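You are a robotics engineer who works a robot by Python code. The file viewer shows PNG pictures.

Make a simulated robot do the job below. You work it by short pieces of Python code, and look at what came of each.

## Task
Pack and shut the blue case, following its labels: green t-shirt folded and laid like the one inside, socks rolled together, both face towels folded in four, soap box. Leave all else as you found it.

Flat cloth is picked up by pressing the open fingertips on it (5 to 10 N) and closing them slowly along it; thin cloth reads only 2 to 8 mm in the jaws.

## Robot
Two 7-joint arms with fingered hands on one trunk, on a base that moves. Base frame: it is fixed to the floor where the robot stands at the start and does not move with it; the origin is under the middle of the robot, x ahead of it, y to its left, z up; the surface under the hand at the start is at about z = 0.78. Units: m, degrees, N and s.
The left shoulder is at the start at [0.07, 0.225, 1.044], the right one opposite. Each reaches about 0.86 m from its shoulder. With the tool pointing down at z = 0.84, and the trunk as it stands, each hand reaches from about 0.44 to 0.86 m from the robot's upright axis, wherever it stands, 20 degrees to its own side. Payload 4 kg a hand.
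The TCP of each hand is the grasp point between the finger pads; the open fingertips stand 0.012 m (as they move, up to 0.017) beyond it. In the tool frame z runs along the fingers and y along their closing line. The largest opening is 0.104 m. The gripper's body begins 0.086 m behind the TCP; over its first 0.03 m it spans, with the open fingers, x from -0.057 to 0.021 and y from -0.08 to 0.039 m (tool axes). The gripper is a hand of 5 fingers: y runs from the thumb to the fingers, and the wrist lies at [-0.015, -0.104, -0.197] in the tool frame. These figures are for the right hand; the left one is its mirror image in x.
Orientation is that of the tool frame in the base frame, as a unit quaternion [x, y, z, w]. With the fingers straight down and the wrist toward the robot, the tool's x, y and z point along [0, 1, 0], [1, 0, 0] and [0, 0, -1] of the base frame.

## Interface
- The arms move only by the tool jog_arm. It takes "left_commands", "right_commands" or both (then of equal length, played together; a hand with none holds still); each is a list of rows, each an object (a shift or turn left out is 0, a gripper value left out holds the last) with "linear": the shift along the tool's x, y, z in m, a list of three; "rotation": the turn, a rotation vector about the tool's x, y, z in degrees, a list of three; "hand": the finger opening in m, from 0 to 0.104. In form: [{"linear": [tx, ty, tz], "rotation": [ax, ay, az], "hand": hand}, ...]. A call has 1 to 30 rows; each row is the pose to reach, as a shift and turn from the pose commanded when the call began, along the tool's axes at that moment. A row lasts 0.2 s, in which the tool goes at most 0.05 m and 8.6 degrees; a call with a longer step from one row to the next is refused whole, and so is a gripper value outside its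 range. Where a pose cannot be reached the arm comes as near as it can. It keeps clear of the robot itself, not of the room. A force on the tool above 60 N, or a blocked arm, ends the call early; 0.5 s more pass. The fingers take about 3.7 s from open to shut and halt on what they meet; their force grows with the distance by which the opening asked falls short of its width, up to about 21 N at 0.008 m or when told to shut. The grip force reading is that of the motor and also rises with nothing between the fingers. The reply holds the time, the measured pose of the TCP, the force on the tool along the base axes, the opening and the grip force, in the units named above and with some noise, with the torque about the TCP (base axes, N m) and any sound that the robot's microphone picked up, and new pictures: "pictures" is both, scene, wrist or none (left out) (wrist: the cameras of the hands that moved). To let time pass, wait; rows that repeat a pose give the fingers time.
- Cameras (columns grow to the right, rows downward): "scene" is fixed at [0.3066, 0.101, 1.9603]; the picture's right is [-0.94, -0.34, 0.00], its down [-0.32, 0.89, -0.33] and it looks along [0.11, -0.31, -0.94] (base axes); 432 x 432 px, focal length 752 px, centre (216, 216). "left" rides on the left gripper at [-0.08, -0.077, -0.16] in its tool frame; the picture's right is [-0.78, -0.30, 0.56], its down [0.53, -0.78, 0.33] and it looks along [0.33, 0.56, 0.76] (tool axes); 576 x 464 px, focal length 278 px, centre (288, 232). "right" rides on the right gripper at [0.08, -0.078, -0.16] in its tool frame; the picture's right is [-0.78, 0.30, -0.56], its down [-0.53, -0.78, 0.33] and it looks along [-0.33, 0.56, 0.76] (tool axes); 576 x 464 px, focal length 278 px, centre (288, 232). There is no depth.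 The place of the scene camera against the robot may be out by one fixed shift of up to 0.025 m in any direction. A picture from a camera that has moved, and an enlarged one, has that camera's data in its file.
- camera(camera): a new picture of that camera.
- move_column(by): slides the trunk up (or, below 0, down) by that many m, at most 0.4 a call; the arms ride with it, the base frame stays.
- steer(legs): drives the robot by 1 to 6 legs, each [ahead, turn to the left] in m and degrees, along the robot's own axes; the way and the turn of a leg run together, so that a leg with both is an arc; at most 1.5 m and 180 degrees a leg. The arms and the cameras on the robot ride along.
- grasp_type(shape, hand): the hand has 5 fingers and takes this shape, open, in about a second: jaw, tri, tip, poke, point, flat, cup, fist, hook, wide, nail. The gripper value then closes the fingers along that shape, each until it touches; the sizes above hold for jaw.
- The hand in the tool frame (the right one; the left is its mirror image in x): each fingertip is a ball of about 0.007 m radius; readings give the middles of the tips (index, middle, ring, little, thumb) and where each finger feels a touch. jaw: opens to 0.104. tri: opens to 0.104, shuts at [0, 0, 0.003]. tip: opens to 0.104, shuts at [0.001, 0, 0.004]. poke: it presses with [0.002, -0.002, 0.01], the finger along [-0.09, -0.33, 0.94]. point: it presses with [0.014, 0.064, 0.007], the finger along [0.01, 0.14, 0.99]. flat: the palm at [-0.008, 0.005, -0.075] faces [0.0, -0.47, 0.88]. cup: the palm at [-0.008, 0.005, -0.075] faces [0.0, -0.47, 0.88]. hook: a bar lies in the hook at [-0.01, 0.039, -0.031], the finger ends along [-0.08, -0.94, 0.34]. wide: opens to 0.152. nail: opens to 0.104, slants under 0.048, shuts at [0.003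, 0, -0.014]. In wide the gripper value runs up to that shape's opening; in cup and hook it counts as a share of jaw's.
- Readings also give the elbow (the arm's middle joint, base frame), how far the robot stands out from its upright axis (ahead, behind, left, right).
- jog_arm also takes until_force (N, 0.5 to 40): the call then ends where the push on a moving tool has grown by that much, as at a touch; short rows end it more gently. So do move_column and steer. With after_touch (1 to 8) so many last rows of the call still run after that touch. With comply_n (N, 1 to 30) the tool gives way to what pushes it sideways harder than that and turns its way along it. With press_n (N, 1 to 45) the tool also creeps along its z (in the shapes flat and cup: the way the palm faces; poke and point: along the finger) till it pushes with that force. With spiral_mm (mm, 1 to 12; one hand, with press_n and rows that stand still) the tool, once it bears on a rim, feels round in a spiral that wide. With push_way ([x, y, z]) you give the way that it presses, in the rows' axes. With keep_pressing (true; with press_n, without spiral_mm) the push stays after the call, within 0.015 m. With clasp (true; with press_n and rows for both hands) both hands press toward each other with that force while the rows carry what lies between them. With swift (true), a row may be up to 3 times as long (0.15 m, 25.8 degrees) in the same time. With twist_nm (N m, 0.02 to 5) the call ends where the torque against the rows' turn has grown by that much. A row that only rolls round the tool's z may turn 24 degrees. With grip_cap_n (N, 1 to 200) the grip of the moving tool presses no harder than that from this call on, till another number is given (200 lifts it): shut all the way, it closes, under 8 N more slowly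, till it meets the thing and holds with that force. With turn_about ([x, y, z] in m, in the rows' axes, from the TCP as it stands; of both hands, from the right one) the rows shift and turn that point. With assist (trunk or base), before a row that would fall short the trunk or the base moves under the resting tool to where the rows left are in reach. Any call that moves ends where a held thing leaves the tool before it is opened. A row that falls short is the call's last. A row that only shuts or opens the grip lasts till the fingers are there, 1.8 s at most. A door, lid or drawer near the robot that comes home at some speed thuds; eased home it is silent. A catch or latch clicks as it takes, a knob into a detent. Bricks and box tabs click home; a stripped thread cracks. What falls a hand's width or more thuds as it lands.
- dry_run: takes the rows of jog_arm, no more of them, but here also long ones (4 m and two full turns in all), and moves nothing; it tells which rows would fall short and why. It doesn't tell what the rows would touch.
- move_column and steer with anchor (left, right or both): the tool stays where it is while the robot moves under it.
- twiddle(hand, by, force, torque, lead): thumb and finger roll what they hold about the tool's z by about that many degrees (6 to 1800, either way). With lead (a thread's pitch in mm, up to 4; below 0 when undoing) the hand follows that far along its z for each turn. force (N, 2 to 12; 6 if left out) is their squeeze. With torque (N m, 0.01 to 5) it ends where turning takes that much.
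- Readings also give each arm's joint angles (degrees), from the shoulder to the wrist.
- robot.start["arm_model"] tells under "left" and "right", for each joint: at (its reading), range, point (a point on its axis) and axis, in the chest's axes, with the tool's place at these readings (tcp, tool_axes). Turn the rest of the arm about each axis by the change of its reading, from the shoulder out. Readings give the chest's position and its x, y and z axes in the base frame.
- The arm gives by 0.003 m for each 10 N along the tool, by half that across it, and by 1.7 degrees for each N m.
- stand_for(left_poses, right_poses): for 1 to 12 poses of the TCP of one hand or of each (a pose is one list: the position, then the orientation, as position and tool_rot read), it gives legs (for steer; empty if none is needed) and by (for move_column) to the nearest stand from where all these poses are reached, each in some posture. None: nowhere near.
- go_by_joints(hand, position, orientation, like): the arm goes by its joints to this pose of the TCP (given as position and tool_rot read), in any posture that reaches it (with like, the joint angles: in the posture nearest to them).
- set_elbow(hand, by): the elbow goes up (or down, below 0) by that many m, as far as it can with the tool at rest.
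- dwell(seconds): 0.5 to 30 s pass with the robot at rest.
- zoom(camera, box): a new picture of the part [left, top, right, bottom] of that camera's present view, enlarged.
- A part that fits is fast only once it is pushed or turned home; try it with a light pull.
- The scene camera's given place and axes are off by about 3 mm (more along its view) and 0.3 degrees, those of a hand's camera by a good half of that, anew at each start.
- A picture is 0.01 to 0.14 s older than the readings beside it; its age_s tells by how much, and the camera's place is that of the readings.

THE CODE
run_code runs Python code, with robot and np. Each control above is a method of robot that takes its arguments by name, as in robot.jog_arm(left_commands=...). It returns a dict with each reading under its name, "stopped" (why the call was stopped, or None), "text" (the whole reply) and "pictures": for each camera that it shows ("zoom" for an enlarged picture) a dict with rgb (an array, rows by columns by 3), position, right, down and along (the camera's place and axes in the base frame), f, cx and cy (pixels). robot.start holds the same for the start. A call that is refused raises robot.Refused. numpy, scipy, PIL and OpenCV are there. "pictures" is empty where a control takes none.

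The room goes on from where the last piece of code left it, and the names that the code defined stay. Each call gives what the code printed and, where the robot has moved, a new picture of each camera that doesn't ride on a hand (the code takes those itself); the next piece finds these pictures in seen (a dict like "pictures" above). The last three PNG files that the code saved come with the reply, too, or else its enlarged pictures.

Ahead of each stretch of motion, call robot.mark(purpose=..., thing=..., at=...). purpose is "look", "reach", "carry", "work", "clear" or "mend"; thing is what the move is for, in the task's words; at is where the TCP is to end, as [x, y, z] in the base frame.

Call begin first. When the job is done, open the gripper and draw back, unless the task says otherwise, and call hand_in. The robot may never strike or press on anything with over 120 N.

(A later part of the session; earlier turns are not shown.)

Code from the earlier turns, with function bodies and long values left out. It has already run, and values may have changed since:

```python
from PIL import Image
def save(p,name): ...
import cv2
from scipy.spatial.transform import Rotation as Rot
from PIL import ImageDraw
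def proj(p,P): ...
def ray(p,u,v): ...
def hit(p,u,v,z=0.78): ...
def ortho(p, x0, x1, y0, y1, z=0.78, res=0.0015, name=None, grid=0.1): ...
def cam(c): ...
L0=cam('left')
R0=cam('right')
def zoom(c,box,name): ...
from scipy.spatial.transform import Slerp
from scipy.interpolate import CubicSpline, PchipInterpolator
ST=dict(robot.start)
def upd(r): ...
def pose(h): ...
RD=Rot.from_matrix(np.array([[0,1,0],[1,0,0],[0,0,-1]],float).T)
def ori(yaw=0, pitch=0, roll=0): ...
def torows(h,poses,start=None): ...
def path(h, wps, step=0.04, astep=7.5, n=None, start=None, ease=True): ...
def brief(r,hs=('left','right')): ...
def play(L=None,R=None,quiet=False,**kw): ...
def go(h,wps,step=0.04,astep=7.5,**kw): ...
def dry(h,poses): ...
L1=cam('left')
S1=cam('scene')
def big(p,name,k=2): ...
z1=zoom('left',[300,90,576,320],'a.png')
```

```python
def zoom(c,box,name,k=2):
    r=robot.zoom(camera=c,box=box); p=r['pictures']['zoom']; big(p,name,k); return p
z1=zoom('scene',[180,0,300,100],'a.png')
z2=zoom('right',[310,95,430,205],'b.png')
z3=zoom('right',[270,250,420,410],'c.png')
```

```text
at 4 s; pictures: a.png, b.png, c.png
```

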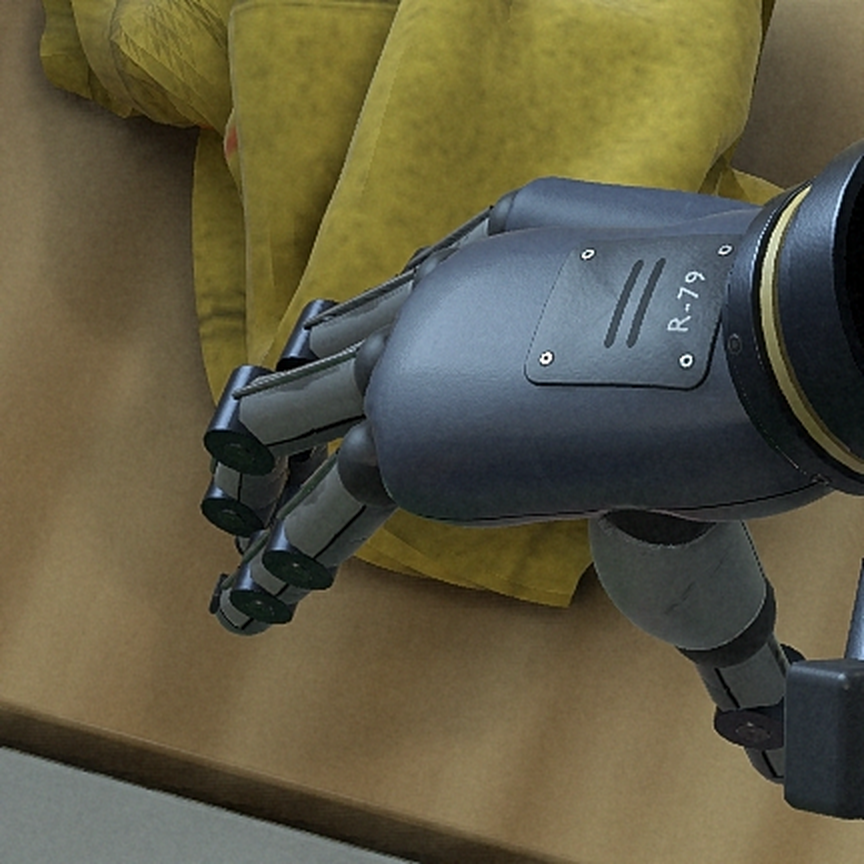

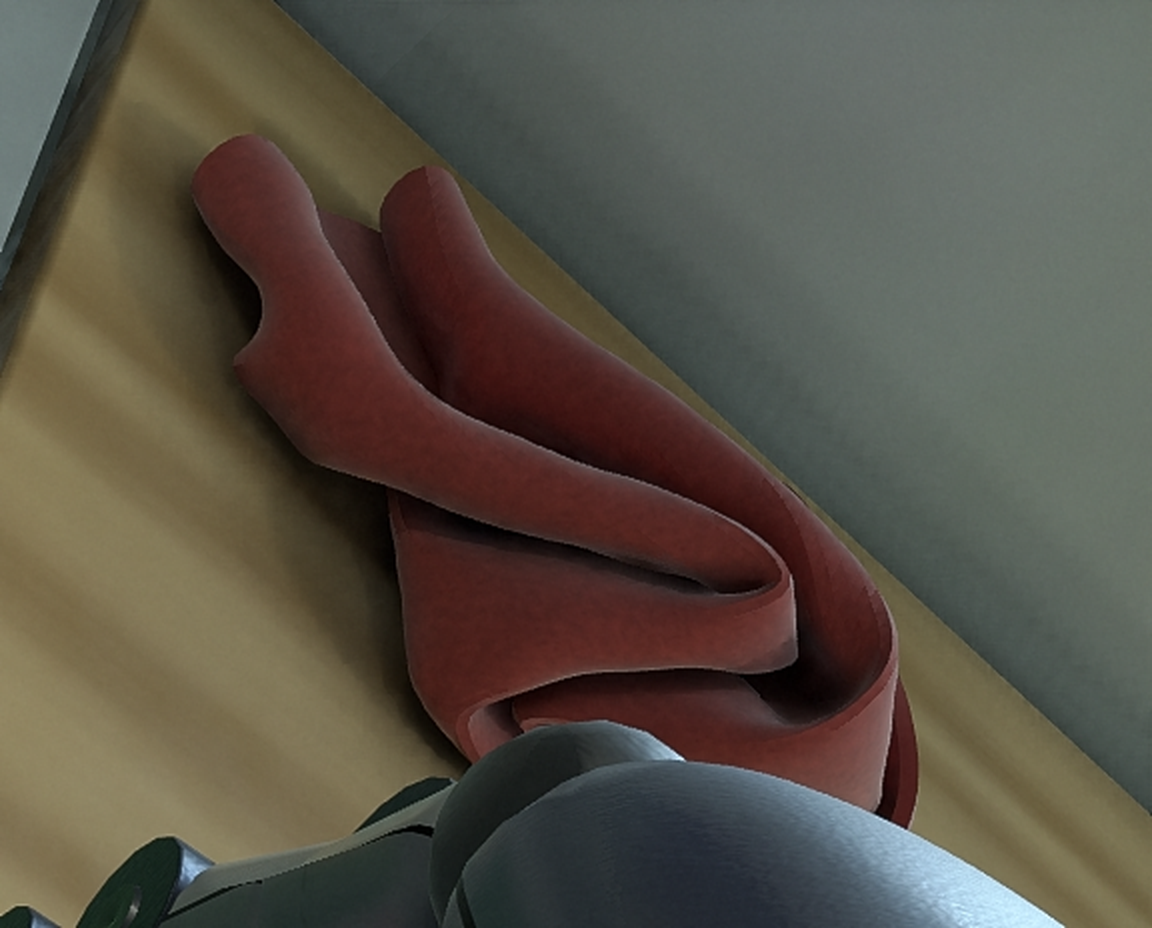

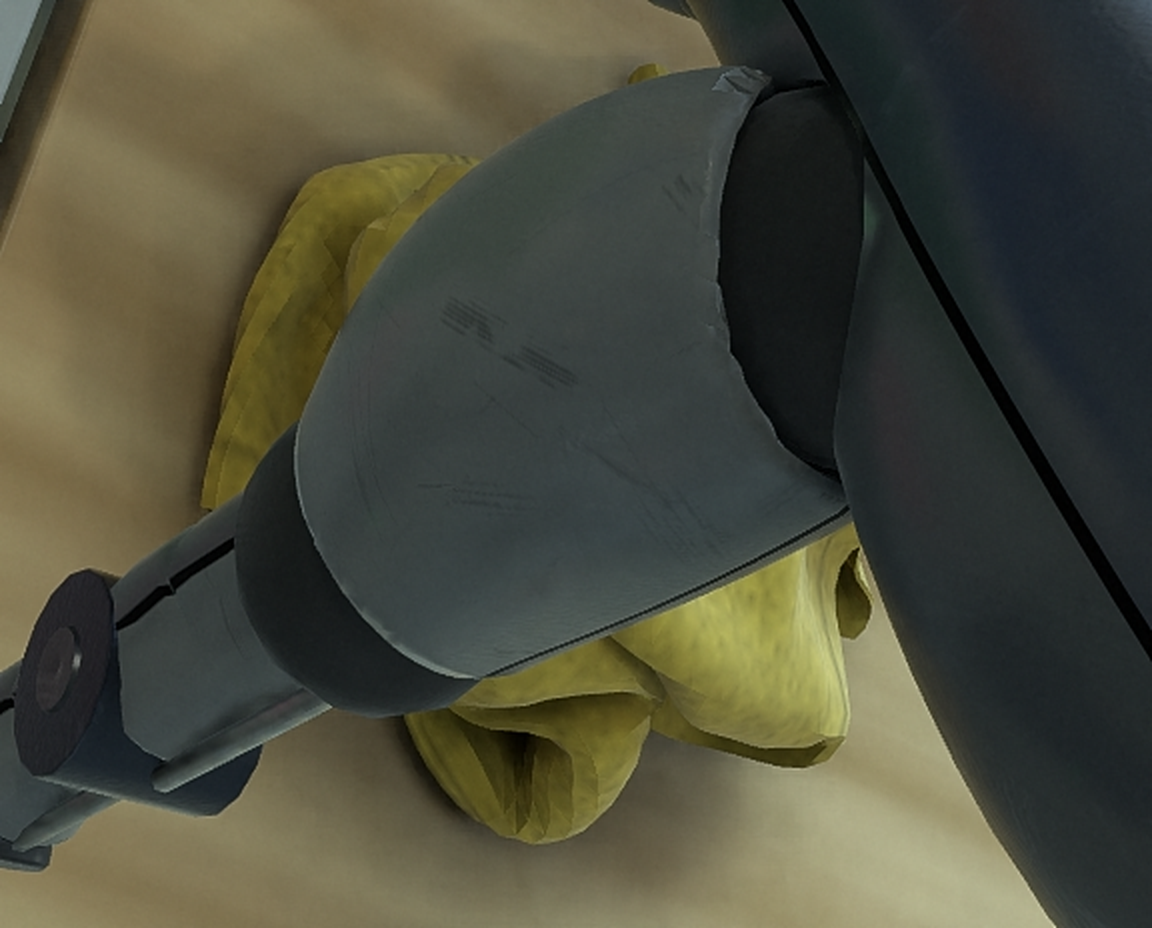

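```python
def hitx(p,u,v,x):
    d=ray(p,u,v); t=(x-p['position'][0])/d[0]; return p['position']+t*d
def tri(obs):
    A=np.zeros((3,3));b=np.zeros(3)
    for p,u,v in obs:
        d=ray(p,u,v);M=np.eye(3)-np.outer(d,d);A+=M;b+=M@p['position']
    X=np.linalg.solve(A,b)
    return X,[round(float(np.linalg.norm(np.cross(X-p['position'],ray(p,u,v)))),4) for p,u,v in obs]
for x in (0.86,0.9,0.94):
    print(x,[np.round(hitx(L0,u/2,v/2,x),3) for u,v in [(135,212),(150,150),(255,0),(595,67),(405,245),(360,297),(555,0)]])
print('wall bracket',hitx(L0,133/2,138/2,0.975))
print('label corner', tri([(L0,31/2,513/2),(L1,806/2,72/2)]),tri([(L0,92/2,531/2),(L1,806/2,72/2)]))
print('divider front top', tri([(L0,310/2,890/2),(L1,979/2,615/2)]))
print('shirt corner',tri([(L0,372/2,809/2),(L1,1030/2,570/2)]))
print('sock cuff',tri([(L0,407/2,912/2),(L1,1071/2,695/2)]))
ortho(L0,0.4,1.1,0.0,0.8,z=0.85,res=0.0008,name='a.png',grid=0.05);
ortho(L1,0.4,1.1,0.0,0.8,z=0.85,res=0.0008,name='b.png',grid=0.05);
```

```text
0.86 [array([0.86 , 0.197, 1.12 ]), array([0.86 , 0.158, 1.13 ]), array([0.86 , 0.059, 1.131]), array([ 0.86 , -0.055,  0.994]), array([0.86 , 0.109, 0.998]), array([0.86 , 0.162, 0.994]), array([ 0.86 , -0.055,  1.035])]
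0.9 [array([0.9  , 0.221, 1.114]), array([0.9  , 0.178, 1.125]), array([0.9  , 0.069, 1.126]), array([ 0.9  , -0.057,  0.974]), array([0.9  , 0.124, 0.978]), array([0.9  , 0.183, 0.974]), array([ 0.9  , -0.058,  1.02 ])]
0.94 [array([0.94 , 0.246, 1.108]), array([0.94 , 0.199, 1.12 ]), array([0.94 , 0.079, 1.121]), array([ 0.94 , -0.06 ,  0.954]), array([0.94 , 0.14 , 0.959]), array([0.94 , 0.205, 0.954]), array([ 0.94 , -0.06 ,  1.004])]
wall bracket [0.975      0.21653667 1.12657558]
label corner (array([0.88402451, 0.56635172, 1.03252506]), [0.0198, 0.0198]) (array([0.90263322, 0.57968923, 0.99434624]), [0.0003, 0.0003])
divider front top (array([0.53966105, 0.47150514, 0.83737737]), [0.0, 0.0])
shirt corner (array([0.58308361, 0.44203497, 0.79522674]), [0.0011, 0.0011])
sock cuff (array([0.50186967, 0.42098427, 0.78703961]), [0.0007, 0.0007])
at 4 s; pictures: a.png, b.png
```

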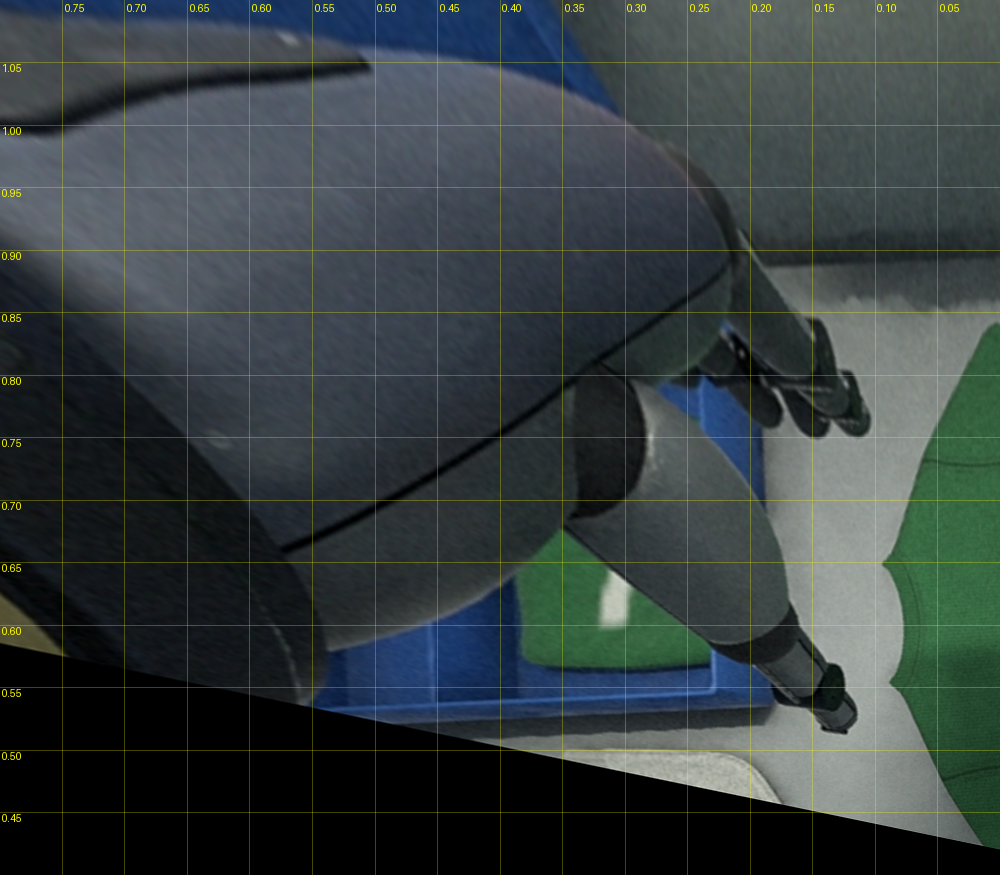

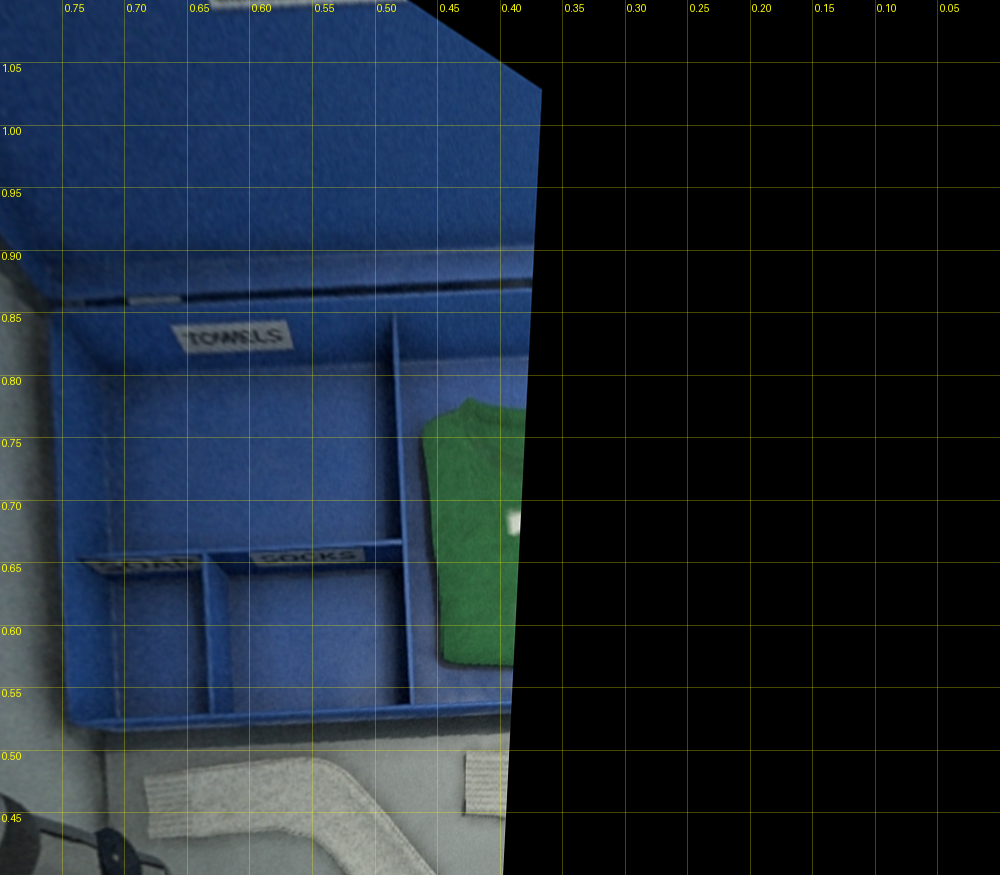

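```python
from scipy.optimize import least_squares
AM=robot.start['arm_model']
def fk(h,q,full=False):
    m=AM[h]; R=np.eye(3); t=np.zeros(3); pts=[]
    for i in range(7):
        a=np.array(m['axis'][i]); a=a/np.linalg.norm(a); p=np.array(m['point'][i])
        pts.append(R@p+t)
        Ri=Rot.from_rotvec(a*np.radians(q[i]-m['at'][i])).as_matrix()
        t=R@(p-Ri@p)+t; R=R@Ri
    P=R@np.array(m['tcp'])+t; T=R@np.array(m['tool_axes']).T
    return (P,T,pts) if full else (P,T)
def chest():
    return np.array(ST['chest position']),np.array(ST['chest axes']).T
def ik(h,p,r,q0=None,ch=None,margin=3):
    c,C=ch if ch else chest()
    pl=C.T@(np.array(p)-c); Tl=C.T@r.as_matrix()
    rg=np.array(AM[h]['range']); lo=rg[:,0]+margin; hi=rg[:,1]-margin
    q0=np.clip(np.array(ST[h+'_joint angles'] if q0 is None else q0,float),lo+0.1,hi-0.1)
    def f(q):
        P,T=fk(h,q); return np.r_[(P-pl)*1000,Rot.from_matrix(T@Tl.T).as_rotvec(degrees=True)*3,(q-q0)*0.01]
    s=least_squares(f,q0,bounds=(lo,hi),max_nfev=60)
    e=f(s.x); P,T,pts=fk(h,s.x,True)
    return s.x,np.linalg.norm(e[:3]),np.linalg.norm(e[3:6])/3,C@pts[3]+c
c,C=chest(); P,T=fk('left',ST['left_joint angles']); print(C@P+c,ST['left_position'])
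# scene camera offset from shirt corners
def greenmask(im):
    a=im.astype(int); return ((a[...,1]-a[...,0]>25)&(a[...,1]-a[...,2]>15)).astype(np.uint8)
def outline(p,z=0.783,eps=1.2):
    m=greenmask(cv2.GaussianBlur(p['rgb'],(3,3),0)); cs,_=cv2.findContours(m,cv2.RETR_EXTERNAL,cv2.CHAIN_APPROX_NONE)
    c=max(cs,key=cv2.contourArea); a=cv2.approxPolyDP(c,eps,True)[:,0]
    return [(tuple(int(k) for k in q),np.round(hit(p,q[0]+.5,q[1]+.5,z)[:2],3).tolist()) for q in a]
for p in (S1,L0,R0): print(outline(p),'\n')
```

```text
[0.49881397 0.58003762 1.14992772] [0.4994, 0.5797, 1.1499]
[((27, 94), [0.837, -0.384]), ((4, 149), [0.83, -0.274]), ((0, 154), [0.832, -0.264]), ((0, 387), [0.663, 0.09]), ((14, 387), [0.643, 0.083]), ((30, 392), [0.617, 0.081]), ((43, 399), [0.594, 0.084]), ((52, 407), [0.576, 0.09]), ((54, 411), [0.57, 0.094]), ((57, 411), [0.566, 0.093]), ((63, 407), [0.56, 0.084]), ((73, 405), [0.547, 0.076]), ((137, 400), [0.458, 0.036]), ((206, 382), [0.369, -0.026]), ((217, 376), [0.356, -0.04]), ((217, 372), [0.358, -0.046]), ((198, 306), [0.422, -0.133]), ((193, 305), [0.43, -0.132]), ((174, 308), [0.457, -0.117]), ((173, 304), [0.46, -0.122]), ((222, 146), [0.481, -0.408]), ((145, 124), [0.621, -0.401]), ((114, 117), [0.676, -0.395]), ((36, 95), [0.822, -0.388])] 

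[((575, 0), [0.825, -0.367]), ((565, 0), [0.835, -0.363]), ((556, 9), [0.832, -0.349]), ((386, 142), [0.816, -0.082]), ((383, 143), [0.818, -0.077]), ((381, 141), [0.824, -0.077]), ((378, 125), [0.857, -0.089]), ((373, 125), [0.864, -0.083]), ((365, 129), [0.868, -0.069]), ((323, 141), [0.91, 0.003]), ((319, 144), [0.91, 0.013]), ((317, 150), [0.901, 0.022]), ((314, 192), [0.819, 0.064]), ((315, 226), [0.756, 0.089]), ((319, 254), [0.705, 0.103]), ((317, 271), [0.681, 0.118]), ((322, 273), [0.673, 0.111]), ((333, 284), [0.648, 0.102]), ((342, 298), [0.622, 0.098]), ((350, 322), [0.587, 0.101]), ((350, 339), [0.567, 0.111]), ((365, 347), [0.55, 0.096]), ((416, 397), [0.48, 0.064]), ((422, 400), [0.475, 0.06]), ((449, 378), [0.486, 0.021]), ((463, 372), [0.486, 0.005]), ((464, 374), [0.484, 0.005]), ((461, 377), [0.483, 0.009]), ((449, 382), [0.482, 0.023]), ((433, 394), [0.477, 0.045]), ((425, 402), [0.473, 0.058]), ((425, 405), [0.47, 0.059]), ((498, 463), [0.409, 0.021]), ((575, 463), [0.397, -0.036])] 

[((0, 0), [0.638, -0.061]), ((0, 187), [0.458, -0.2]), ((194, 275), [0.472, -0.392]), ((201, 263), [0.489, -0.392]), ((276, 101), [0.832, -0.367]), ((153, 0), [0.819, -0.131])]
at 4 s; pictures: none, as the robot has not moved
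```

```python
HEM=np.array([0.653,-0.3795]); U=np.array([0.9982,0.0596]); V=np.array([-0.0596,0.9982])
def uv(u,v,z=0.79): return np.r_[HEM+u*U+v*V,z]
A=uv(-0.150,0.024); B=uv(-0.238,0.365)
print(A,B)
Lp=path('left',[([0.47,0.36,1.09],ori(3)),(B+[0,0,0.06],ori(3)),(B,ori(3))])
dry('left',Lp[:30]); dry('right',path('right',[(A,ori(3))]))
robot.mark(purpose='reach',thing='green t-shirt, near sleeve',at=[0.47,0.36,1.09])
r=go('left',[([0.47,0.36,1.09],ori(3))])
L2=cam('left'); big(L2,'a.png')
ortho(L2,0.25,1.0,-0.15,0.7,z=0.795,res=0.0008,name='b.png',grid=0.05);
```

```text
[ 0.5018396 -0.3644832  0.79     ] [ 0.3936744 -0.0293418  0.79     ]
every row is in reach
left fingertips at the last pose, as now bent (base frame): [[0.452, -0.031, 0.785], [0.452, -0.014, 0.784], [0.452, 0.003, 0.788], [0.448, 0.018, 0.807], [0.335, -0.031, 0.787]]
every row is in reach
right fingertips at the last pose, as now bent (base frame): [[0.559, -0.355, 0.788], [0.561, -0.372, 0.787], [0.562, -0.389, 0.791], [0.561, -0.404, 0.81], [0.443, -0.367, 0.788]]
t 5.3 stopped: None
  left [0.47   0.3599 1.0892] y [1.   0.05 0.  ] z [-0.    0.01 -1.  ] F [-1.4, -0.9, 0.2] w 0.1036 gf 0.0 J [105.5, 70.4, -61.0, 108.2, 84.3, -101.5, 37.4] elb [0.19, 0.53, 1.087]
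   left joints allow a turn about the tool's z of: [110.0, -110.0]
at 5 s; pictures: scene, a.png, b.png
```

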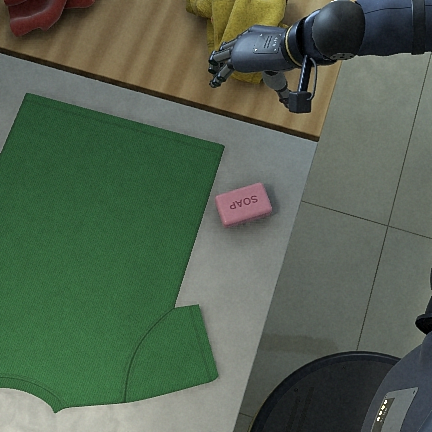

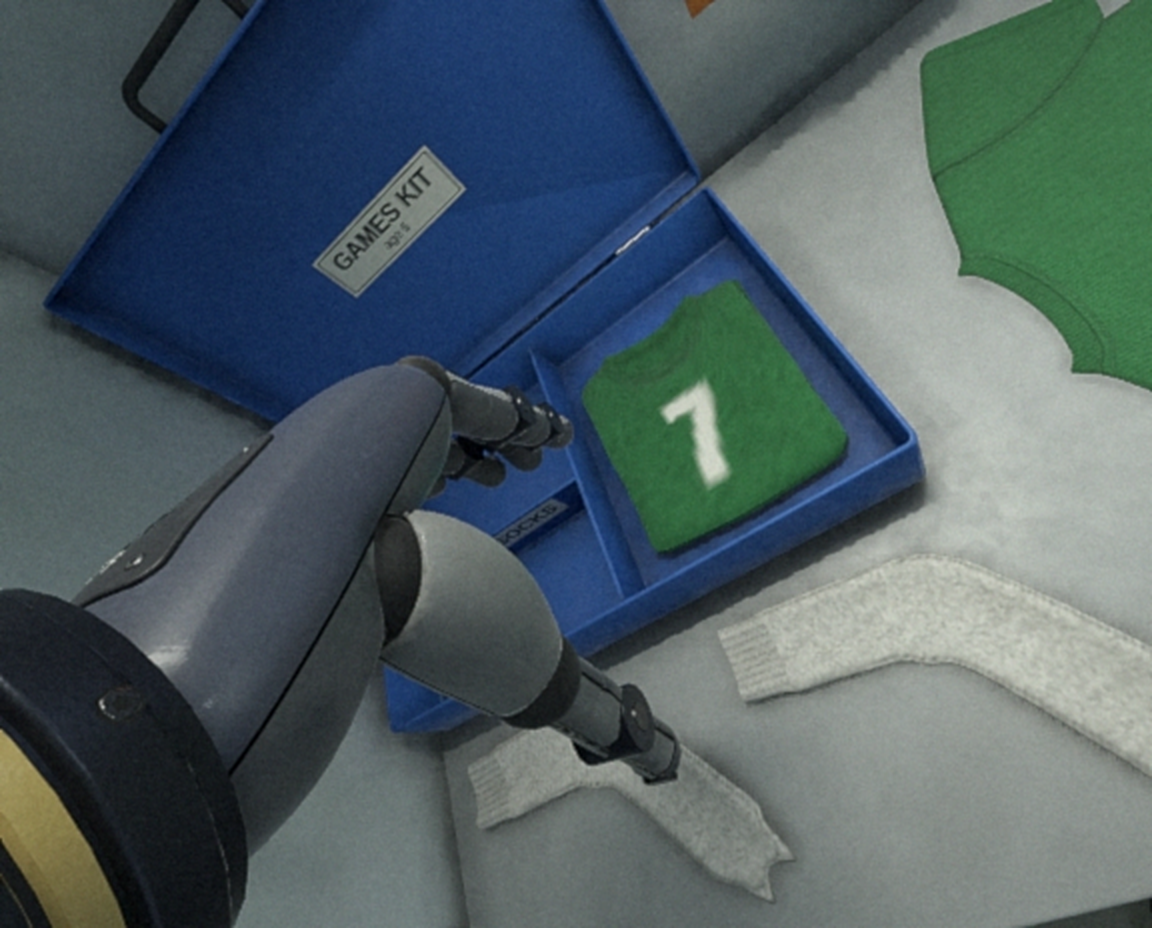

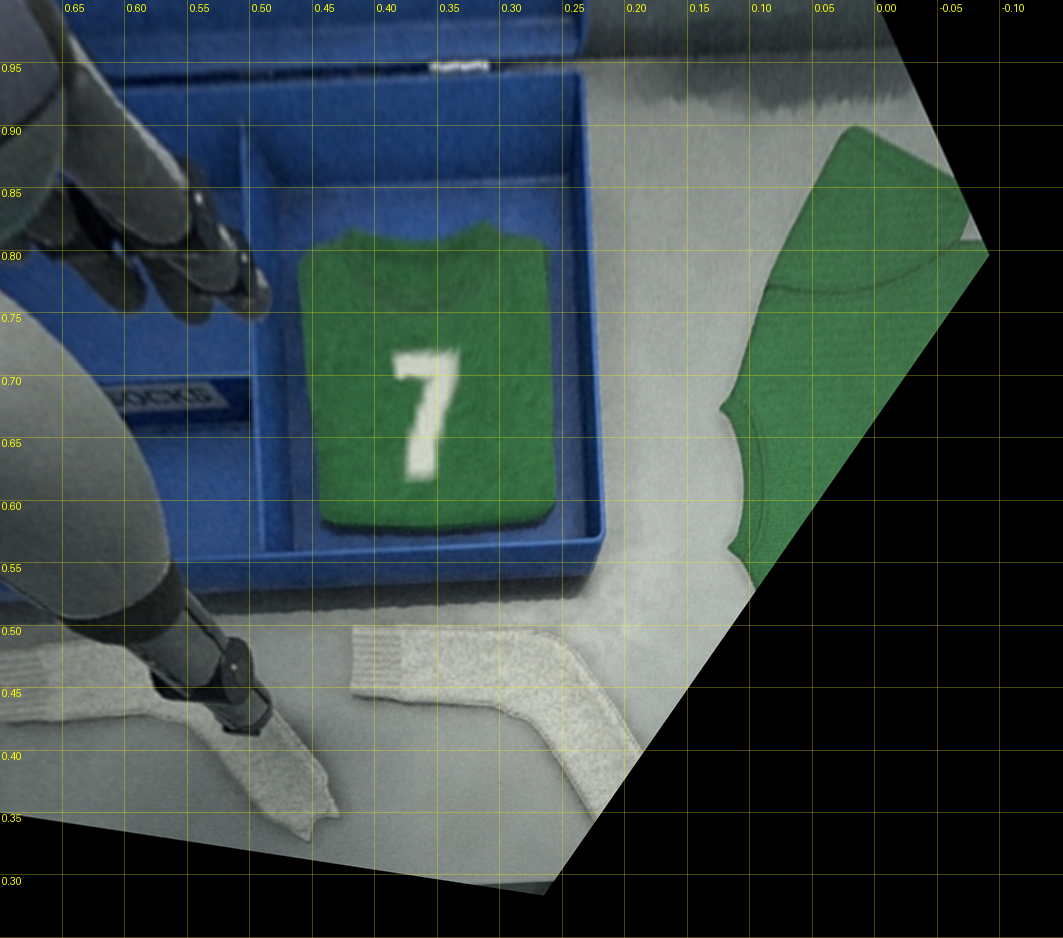

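```python
Z2a=zoom('left',[0,0,200,170],'a.png')
Z2b=zoom('left',[260,80,480,310],'b.png')
print('front right rim',tri([(L0,521/2,780/2),(L2,913/2,437/2)]))
print('front right foot',tri([(L0,579/2,772/2),(L2,924/2,476/2)]))
print('front left rim',tri([(L1,622/2,585/2),(L2,391/2,729/2)]))
print('label',tri([(L0,92/2,531/2),(L1,806/2,72/2),(L2,356/2,297/2)]))
print('label2',tri([(L0,115/2,413/2),(L2,425/2,146/2)]))
print('shirt corner',tri([(L0,372/2,809/2),(L1,1030/2,570/2),(L2,660/2,551/2)]))
print('divider back',tri([(L1,963/2,228/2),(L2,531/2,350/2)]))
print('divider T',tri([(L1,968/2,433/2),(L2,577/2,482/2)]))
print('neck',tri([(L0,634/2,542/2),(L2,960/2,274/2)]),tri([(L0,700/2,680/2),(L2,1073/2,370/2)]))
print('toe',tri([(L1,1031/2,890/2),(L2,762/2,812/2)]))
```

```text
front right rim (array([0.5468134 , 0.22598209, 0.85511408]), [0.0019, 0.0019])
front right foot (array([0.54479666, 0.22730675, 0.78487534]), [0.0002, 0.0002])
front left rim (array([0.52176541, 0.73570585, 0.86016689]), [0.002, 0.002])
label (array([0.90264352, 0.57967292, 0.99450758]), [0.0005, 0.0002, 0.0003])
label2 (array([0.91642448, 0.41987296, 1.04330081]), [0.0003, 0.0003])
shirt corner (array([0.58345773, 0.44091555, 0.79558326]), [0.0008, 0.002, 0.0017])
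divider back (array([0.8623112 , 0.4862193 , 0.83165543]), [0.0012, 0.0012])
divider T (array([0.67330173, 0.4802806 , 0.83185451]), [0.0016, 0.0016])
neck (array([0.68242991, 0.11893778, 0.78131607]), [0.0001, 0.0001]) (array([0.56688875, 0.11256806, 0.78266715]), [0.0006, 0.0006])
toe (array([0.37561723, 0.4429262 , 0.77998311]), [0.0005, 0.0005])
at 5 s; pictures: a.png, b.png
```

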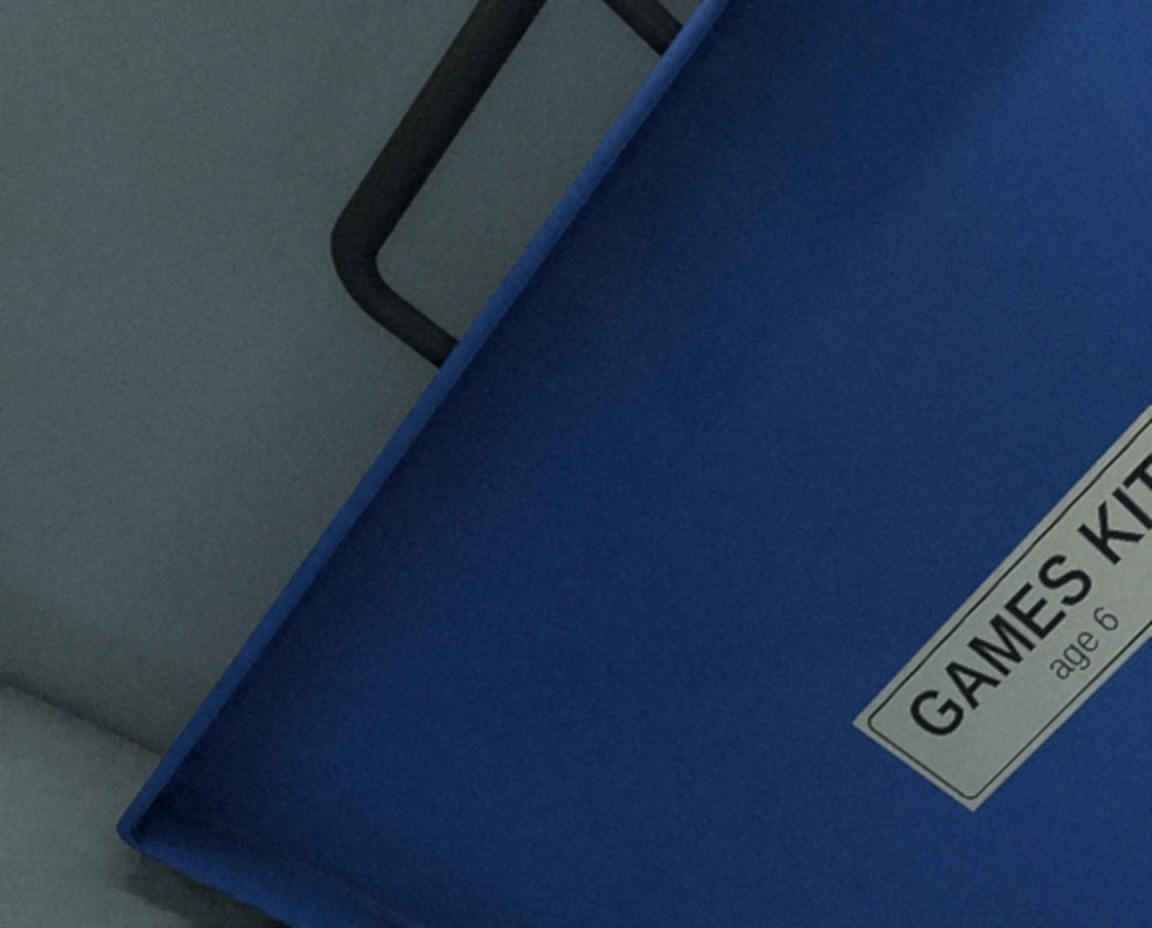

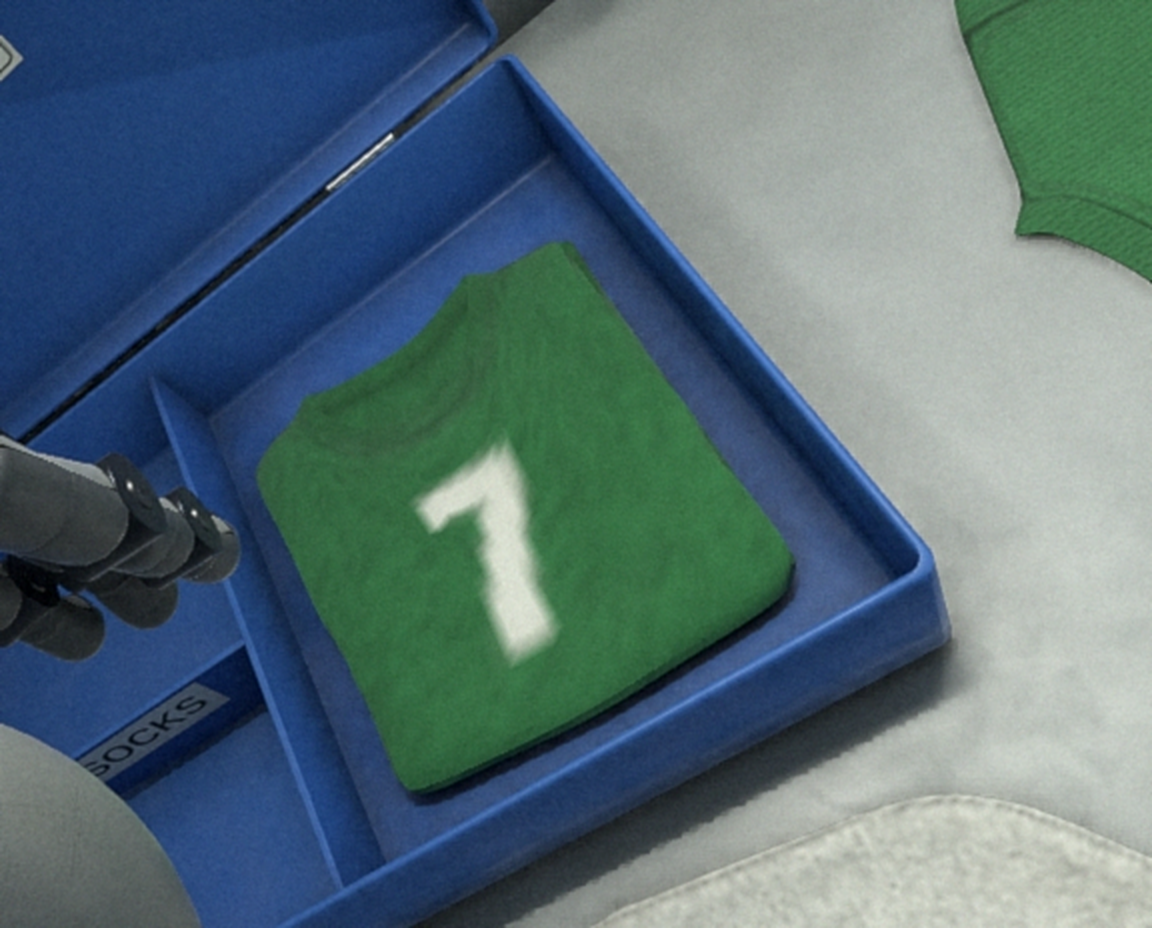

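```python
def both(Lw,Rw,step=0.04,astep=7.5):
    n=max(len(path('left',Lw,step,astep)),len(path('right',Rw,step,astep)))
    return path('left',Lw,step,astep,n=n),path('right',Rw,step,astep,n=n)
A=uv(-0.142,0.024,0.815); B=np.array([0.396,-0.023,0.815])
robot.mark(purpose='reach',thing='green t-shirt, near sleeve and hem',at=B.tolist())
Lp,Rp=both([(B+[0.01,0.06,0.08],ori(3),0.05),(B,ori(3),0.05)],[(A+[-0.005,-0.005,0.05],ori(3),0.05),(A,ori(3),0.05)])
r=play(Lp,Rp)
print(ST['left_fingertips'],ST['right_fingertips'])
L3=cam('left');R3=cam('right'); big(L3,'a.png'); big(R3,'b.png')
```

```text
t 8.5 stopped: None
  left [ 0.396  -0.0231  0.8158] y [ 1.    0.06 -0.  ] z [-0. -0. -1.] F [-0.9, -0.8, -0.7] w 0.0496 gf 0.0 J [92.5, 12.2, -98.0, 126.0, 54.7, -99.6, 116.6] elb [0.397, 0.275, 1.054]
  right [ 0.5096 -0.3637  0.8154] y [ 1.    0.05 -0.  ] z [ 0. -0. -1.] F [0.5, 0.0, 1.0] w 0.0499 gf 0.1 J [-31.2, 119.9, 9.3, 116.2, 66.9, -29.6, 58.5] elb [0.174, -0.509, 1.176]
   left joints allow a turn about the tool's z of: [270.0, -60.0] | right joints allow a turn about the tool's z of: [150.0, -10.0]
[[-0.0059, 0.032, 0.0037], [0.0107, 0.0323, 0.0041], [0.0266, 0.0334, -0.0009], [0.042, 0.035, -0.0122], [-0.0002, -0.0324, 0.0033]] [[0.0053, 0.0322, 0.0039], [-0.011, 0.0321, 0.0037], [-0.0272, 0.0327, 0.0001], [-0.0425, 0.0344, -0.0121], [0.0006, -0.0331, 0.0035]]
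at 8 s; pictures: scene, a.png, b.png
```

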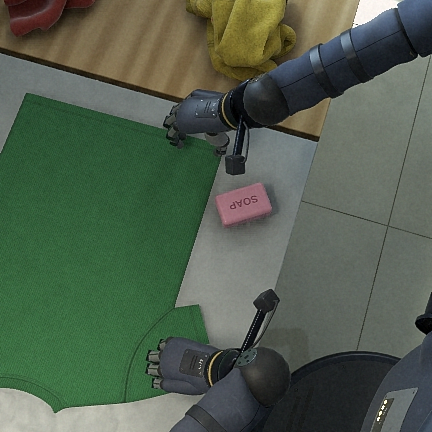

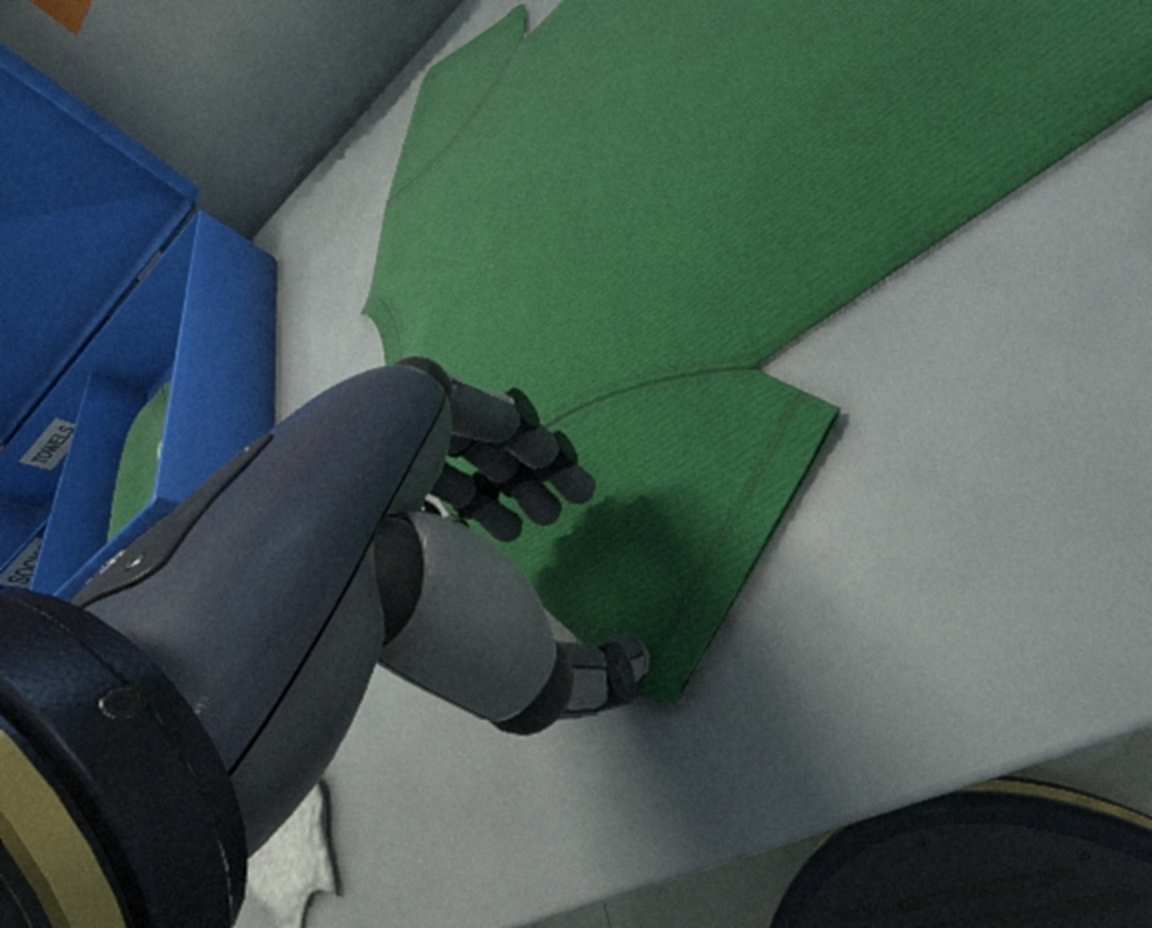

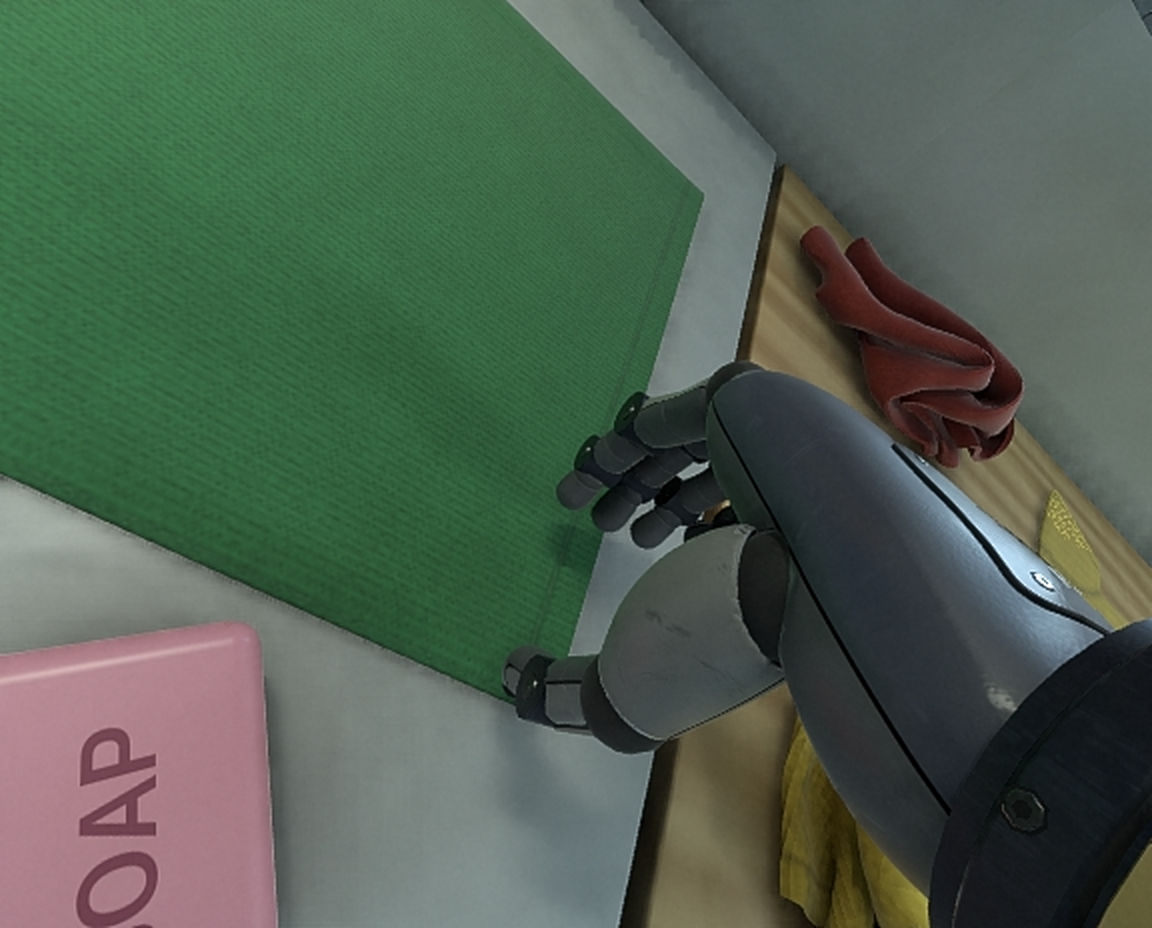

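```python
def tips(h):
    p,R=pose(h); return p+R.apply(np.array(ST[h+'_fingertips']))
def ortho_mark(p,x0,x1,y0,y1,z,res,name,pts=(),grid=0.02):
    I=ortho(p,x0,x1,y0,y1,z,res,None,grid); D=ImageDraw.Draw(I)
    for q in pts:
        c=(y1-q[1])/res; r=(x1-q[0])/res; k=0.007/res; D.ellipse([c-k,r-k,c+k,r+k],outline=(255,0,0))
    if name: I.save(name)
    return I
ortho_mark(L3,0.28,0.52,-0.16,0.12,0.782,0.0004,'a.png',tips('left'))
ortho_mark(R3,0.38,0.62,-0.48,-0.2,0.782,0.0004,'b.png',tips('right'))
zoom('right',[490,220,576,330],'c.png')
```

```text
at 8 s; pictures: a.png, b.png, c.png
```

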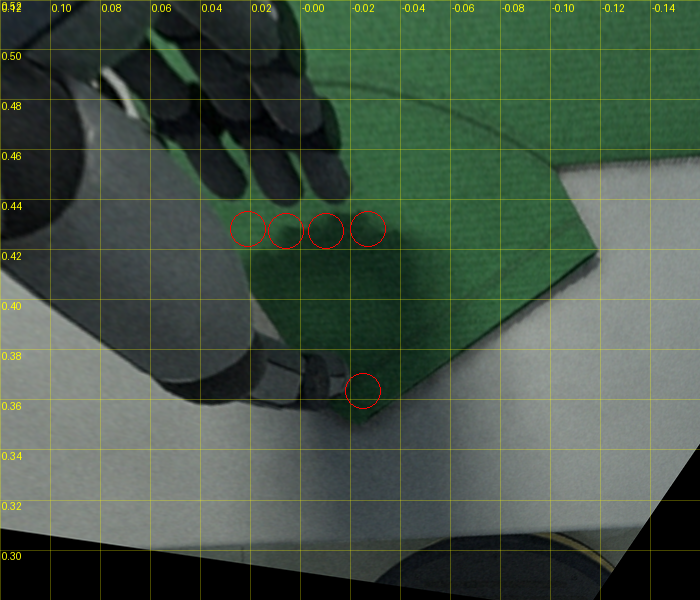

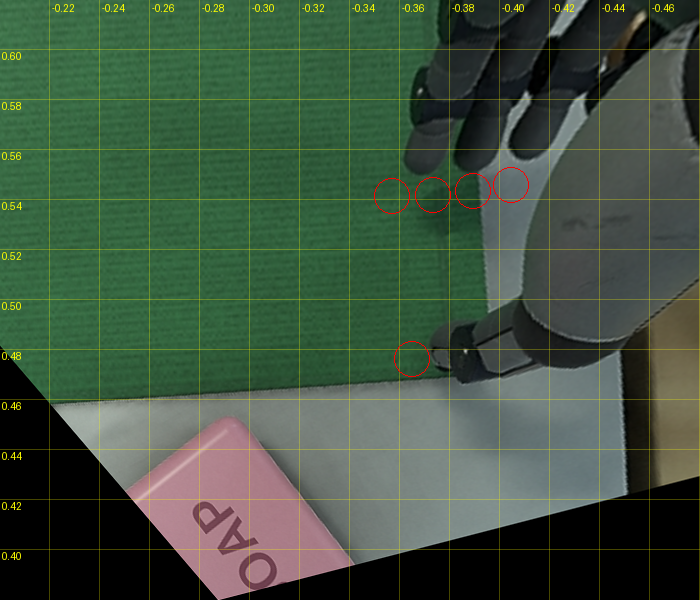

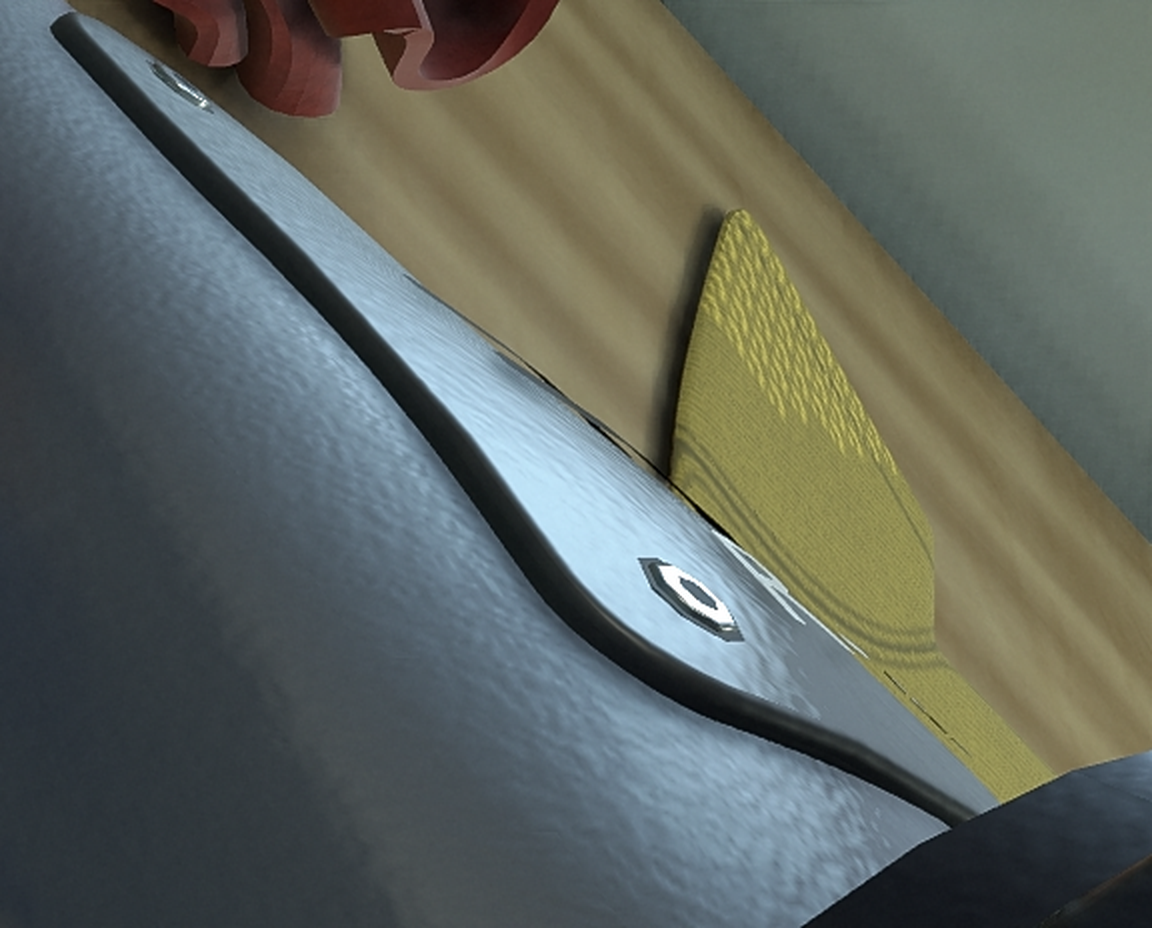

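```python
A=uv(-0.140,0.022,0.795); B=np.array([0.397,-0.023,0.795])
robot.mark(purpose='reach',thing='green t-shirt, near sleeve and hem',at=B.tolist())
r=play(path('left',[(B,ori(3))],n=2),path('right',[(A,ori(3))],n=2))
def pinch(hs,w0,press=7,nh=3,nc=8,shift=None,**kw):
    a={}
    for h in hs:
        rows=[{'linear':[0,0,0],'hand':w0}]*nh
        for i in range(1,nc+1):
            s=(shift or {}).get(h,0)*i/nc
            rows=rows+[{'linear':[0,s,0],'hand':round(w0*(1-i/nc),4)}]
        rows=rows+[rows[-1]]
        a[h+'_commands']=rows
    r=upd(robot.jog_arm(**a,press_n=press,**kw)); brief(r,hs); return r
r=pinch(['left','right'],0.05)
print(r['text'])
L4=cam('left');R4=cam('right')
zoom('left',[220,200,400,380],'a.png'); zoom('right',[180,200,360,380],'b.png')
```

```text
t 9.3 stopped: None
  left [ 0.3971 -0.0232  0.7952] y [ 1.    0.05 -0.  ] z [-0. -0. -1.] F [-1.1, -0.3, 0.0] w 0.0496 gf 0.1 J [90.4, 12.2, -100.5, 125.4, 51.3, -98.2, 116.7] elb [0.397, 0.276, 1.041]
  right [ 0.5118 -0.366   0.7948] y [ 1.    0.06 -0.  ] z [ 0. -0. -1.] F [-0.8, 0.1, 1.0] w 0.0499 gf 0.1 J [-35.9, 119.0, 11.1, 114.9, 62.5, -28.3, 60.6] elb [0.182, -0.512, 1.164]
   left joints allow a turn about the tool's z of: [80.0, -60.0] | right joints allow a turn about the tool's z of: [150.0, -10.0]
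t 13.8 stopped: None
  left [ 0.3977 -0.024   0.7918] y [1.   0.05 0.01] z [ 0.01 -0.01 -1.  ] F [-1.0, -1.9, 7.9] w 0.0095 gf 20.5 J [89.7, 12.2, -100.9, 125.2, 49.9, -98.1, 116.9] elb [0.397, 0.275, 1.037]
  right [ 0.5121 -0.365   0.7923] y [1.   0.06 0.01] z [ 0.01  0.   -1.  ] F [1.9, 1.9, 7.9] w 0.0103 gf 21.1 J [-37.0, 118.4, 11.9, 114.8, 60.7, -28.4, 61.8] elb [0.182, -0.513, 1.159]
   left joints allow a turn about the tool's z of: [80.0, -60.0] | right joints allow a turn about the tool's z of: [140.0, -10.0]
t: 13.8
left_position: [0.3977, -0.024, 0.7918]
left_tool_rot: [0.689, 0.725, -0.001, 0.006]
left_force: [-1.0, -1.9, 7.9]
left_mean force: [-0.66, -0.75, 6.14]
left_torque: [-0.01, -0.52, 0.1]
left_grip_width: 0.0095
left_finger_force: 20.5
left_shape: jaw
left_fingertips: [[-0.0049, 0.0118, 0.0034], [0.0104, 0.0106, 0.0029], [0.0269, 0.0081, -0.0004], [0.0415, 0.0096, -0.0125], [-0.0009, -0.0025, -0.0002]]
left_joint angles: [89.7, 12.2, -100.9, 125.2, 49.9, -98.1, 116.9]
left_elbow: [0.397, 0.275, 1.037]
right_position: [0.5121, -0.365, 0.7923]
right_tool_rot: [0.687, 0.727, 0.003, 0.003]
right_force: [1.9, 1.9, 7.9]
right_mean force: [1.09, 0.11, 6.24]
right_torque: [0.05, 0.29, 0.06]
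right_grip_width: 0.0103
right_finger_force: 21.1
right_shape: jaw
right_fingertips: [[0.0051, 0.0125, 0.0035], [-0.0113, 0.0132, 0.0026], [-0.0272, 0.0092, -0.0008], [-0.0428, 0.0113, -0.0122], [0.0017, -0.002, 0.0]]
right_joint angles: [-37.0, 118.4, 11.9, 114.8, 60.7, -28.4, 61.8]
right_elbow: [0.182, -0.513, 1.159]
left joints allow a turn about the tool's z of: [80.0, -60.0]
right joints allow a turn about the tool's z of: [140.0, -10.0]
trunk travel left (down, up): [-0.539, 0.401]
robot x, y, heading: [-0.0028, -0.0034, 0.0]
stands out: [0.57, 0.27, 0.35, 0.59]
chest position: [-0.0011, 0.0004, 1.0429]
chest axes: [[1.0, 0.0, 0.0012], [0.0, 1.0, -0.0003], [-0.0012, 0.0003, 1.0]]
at 14 s; pictures: scene, a.png, b.png
```

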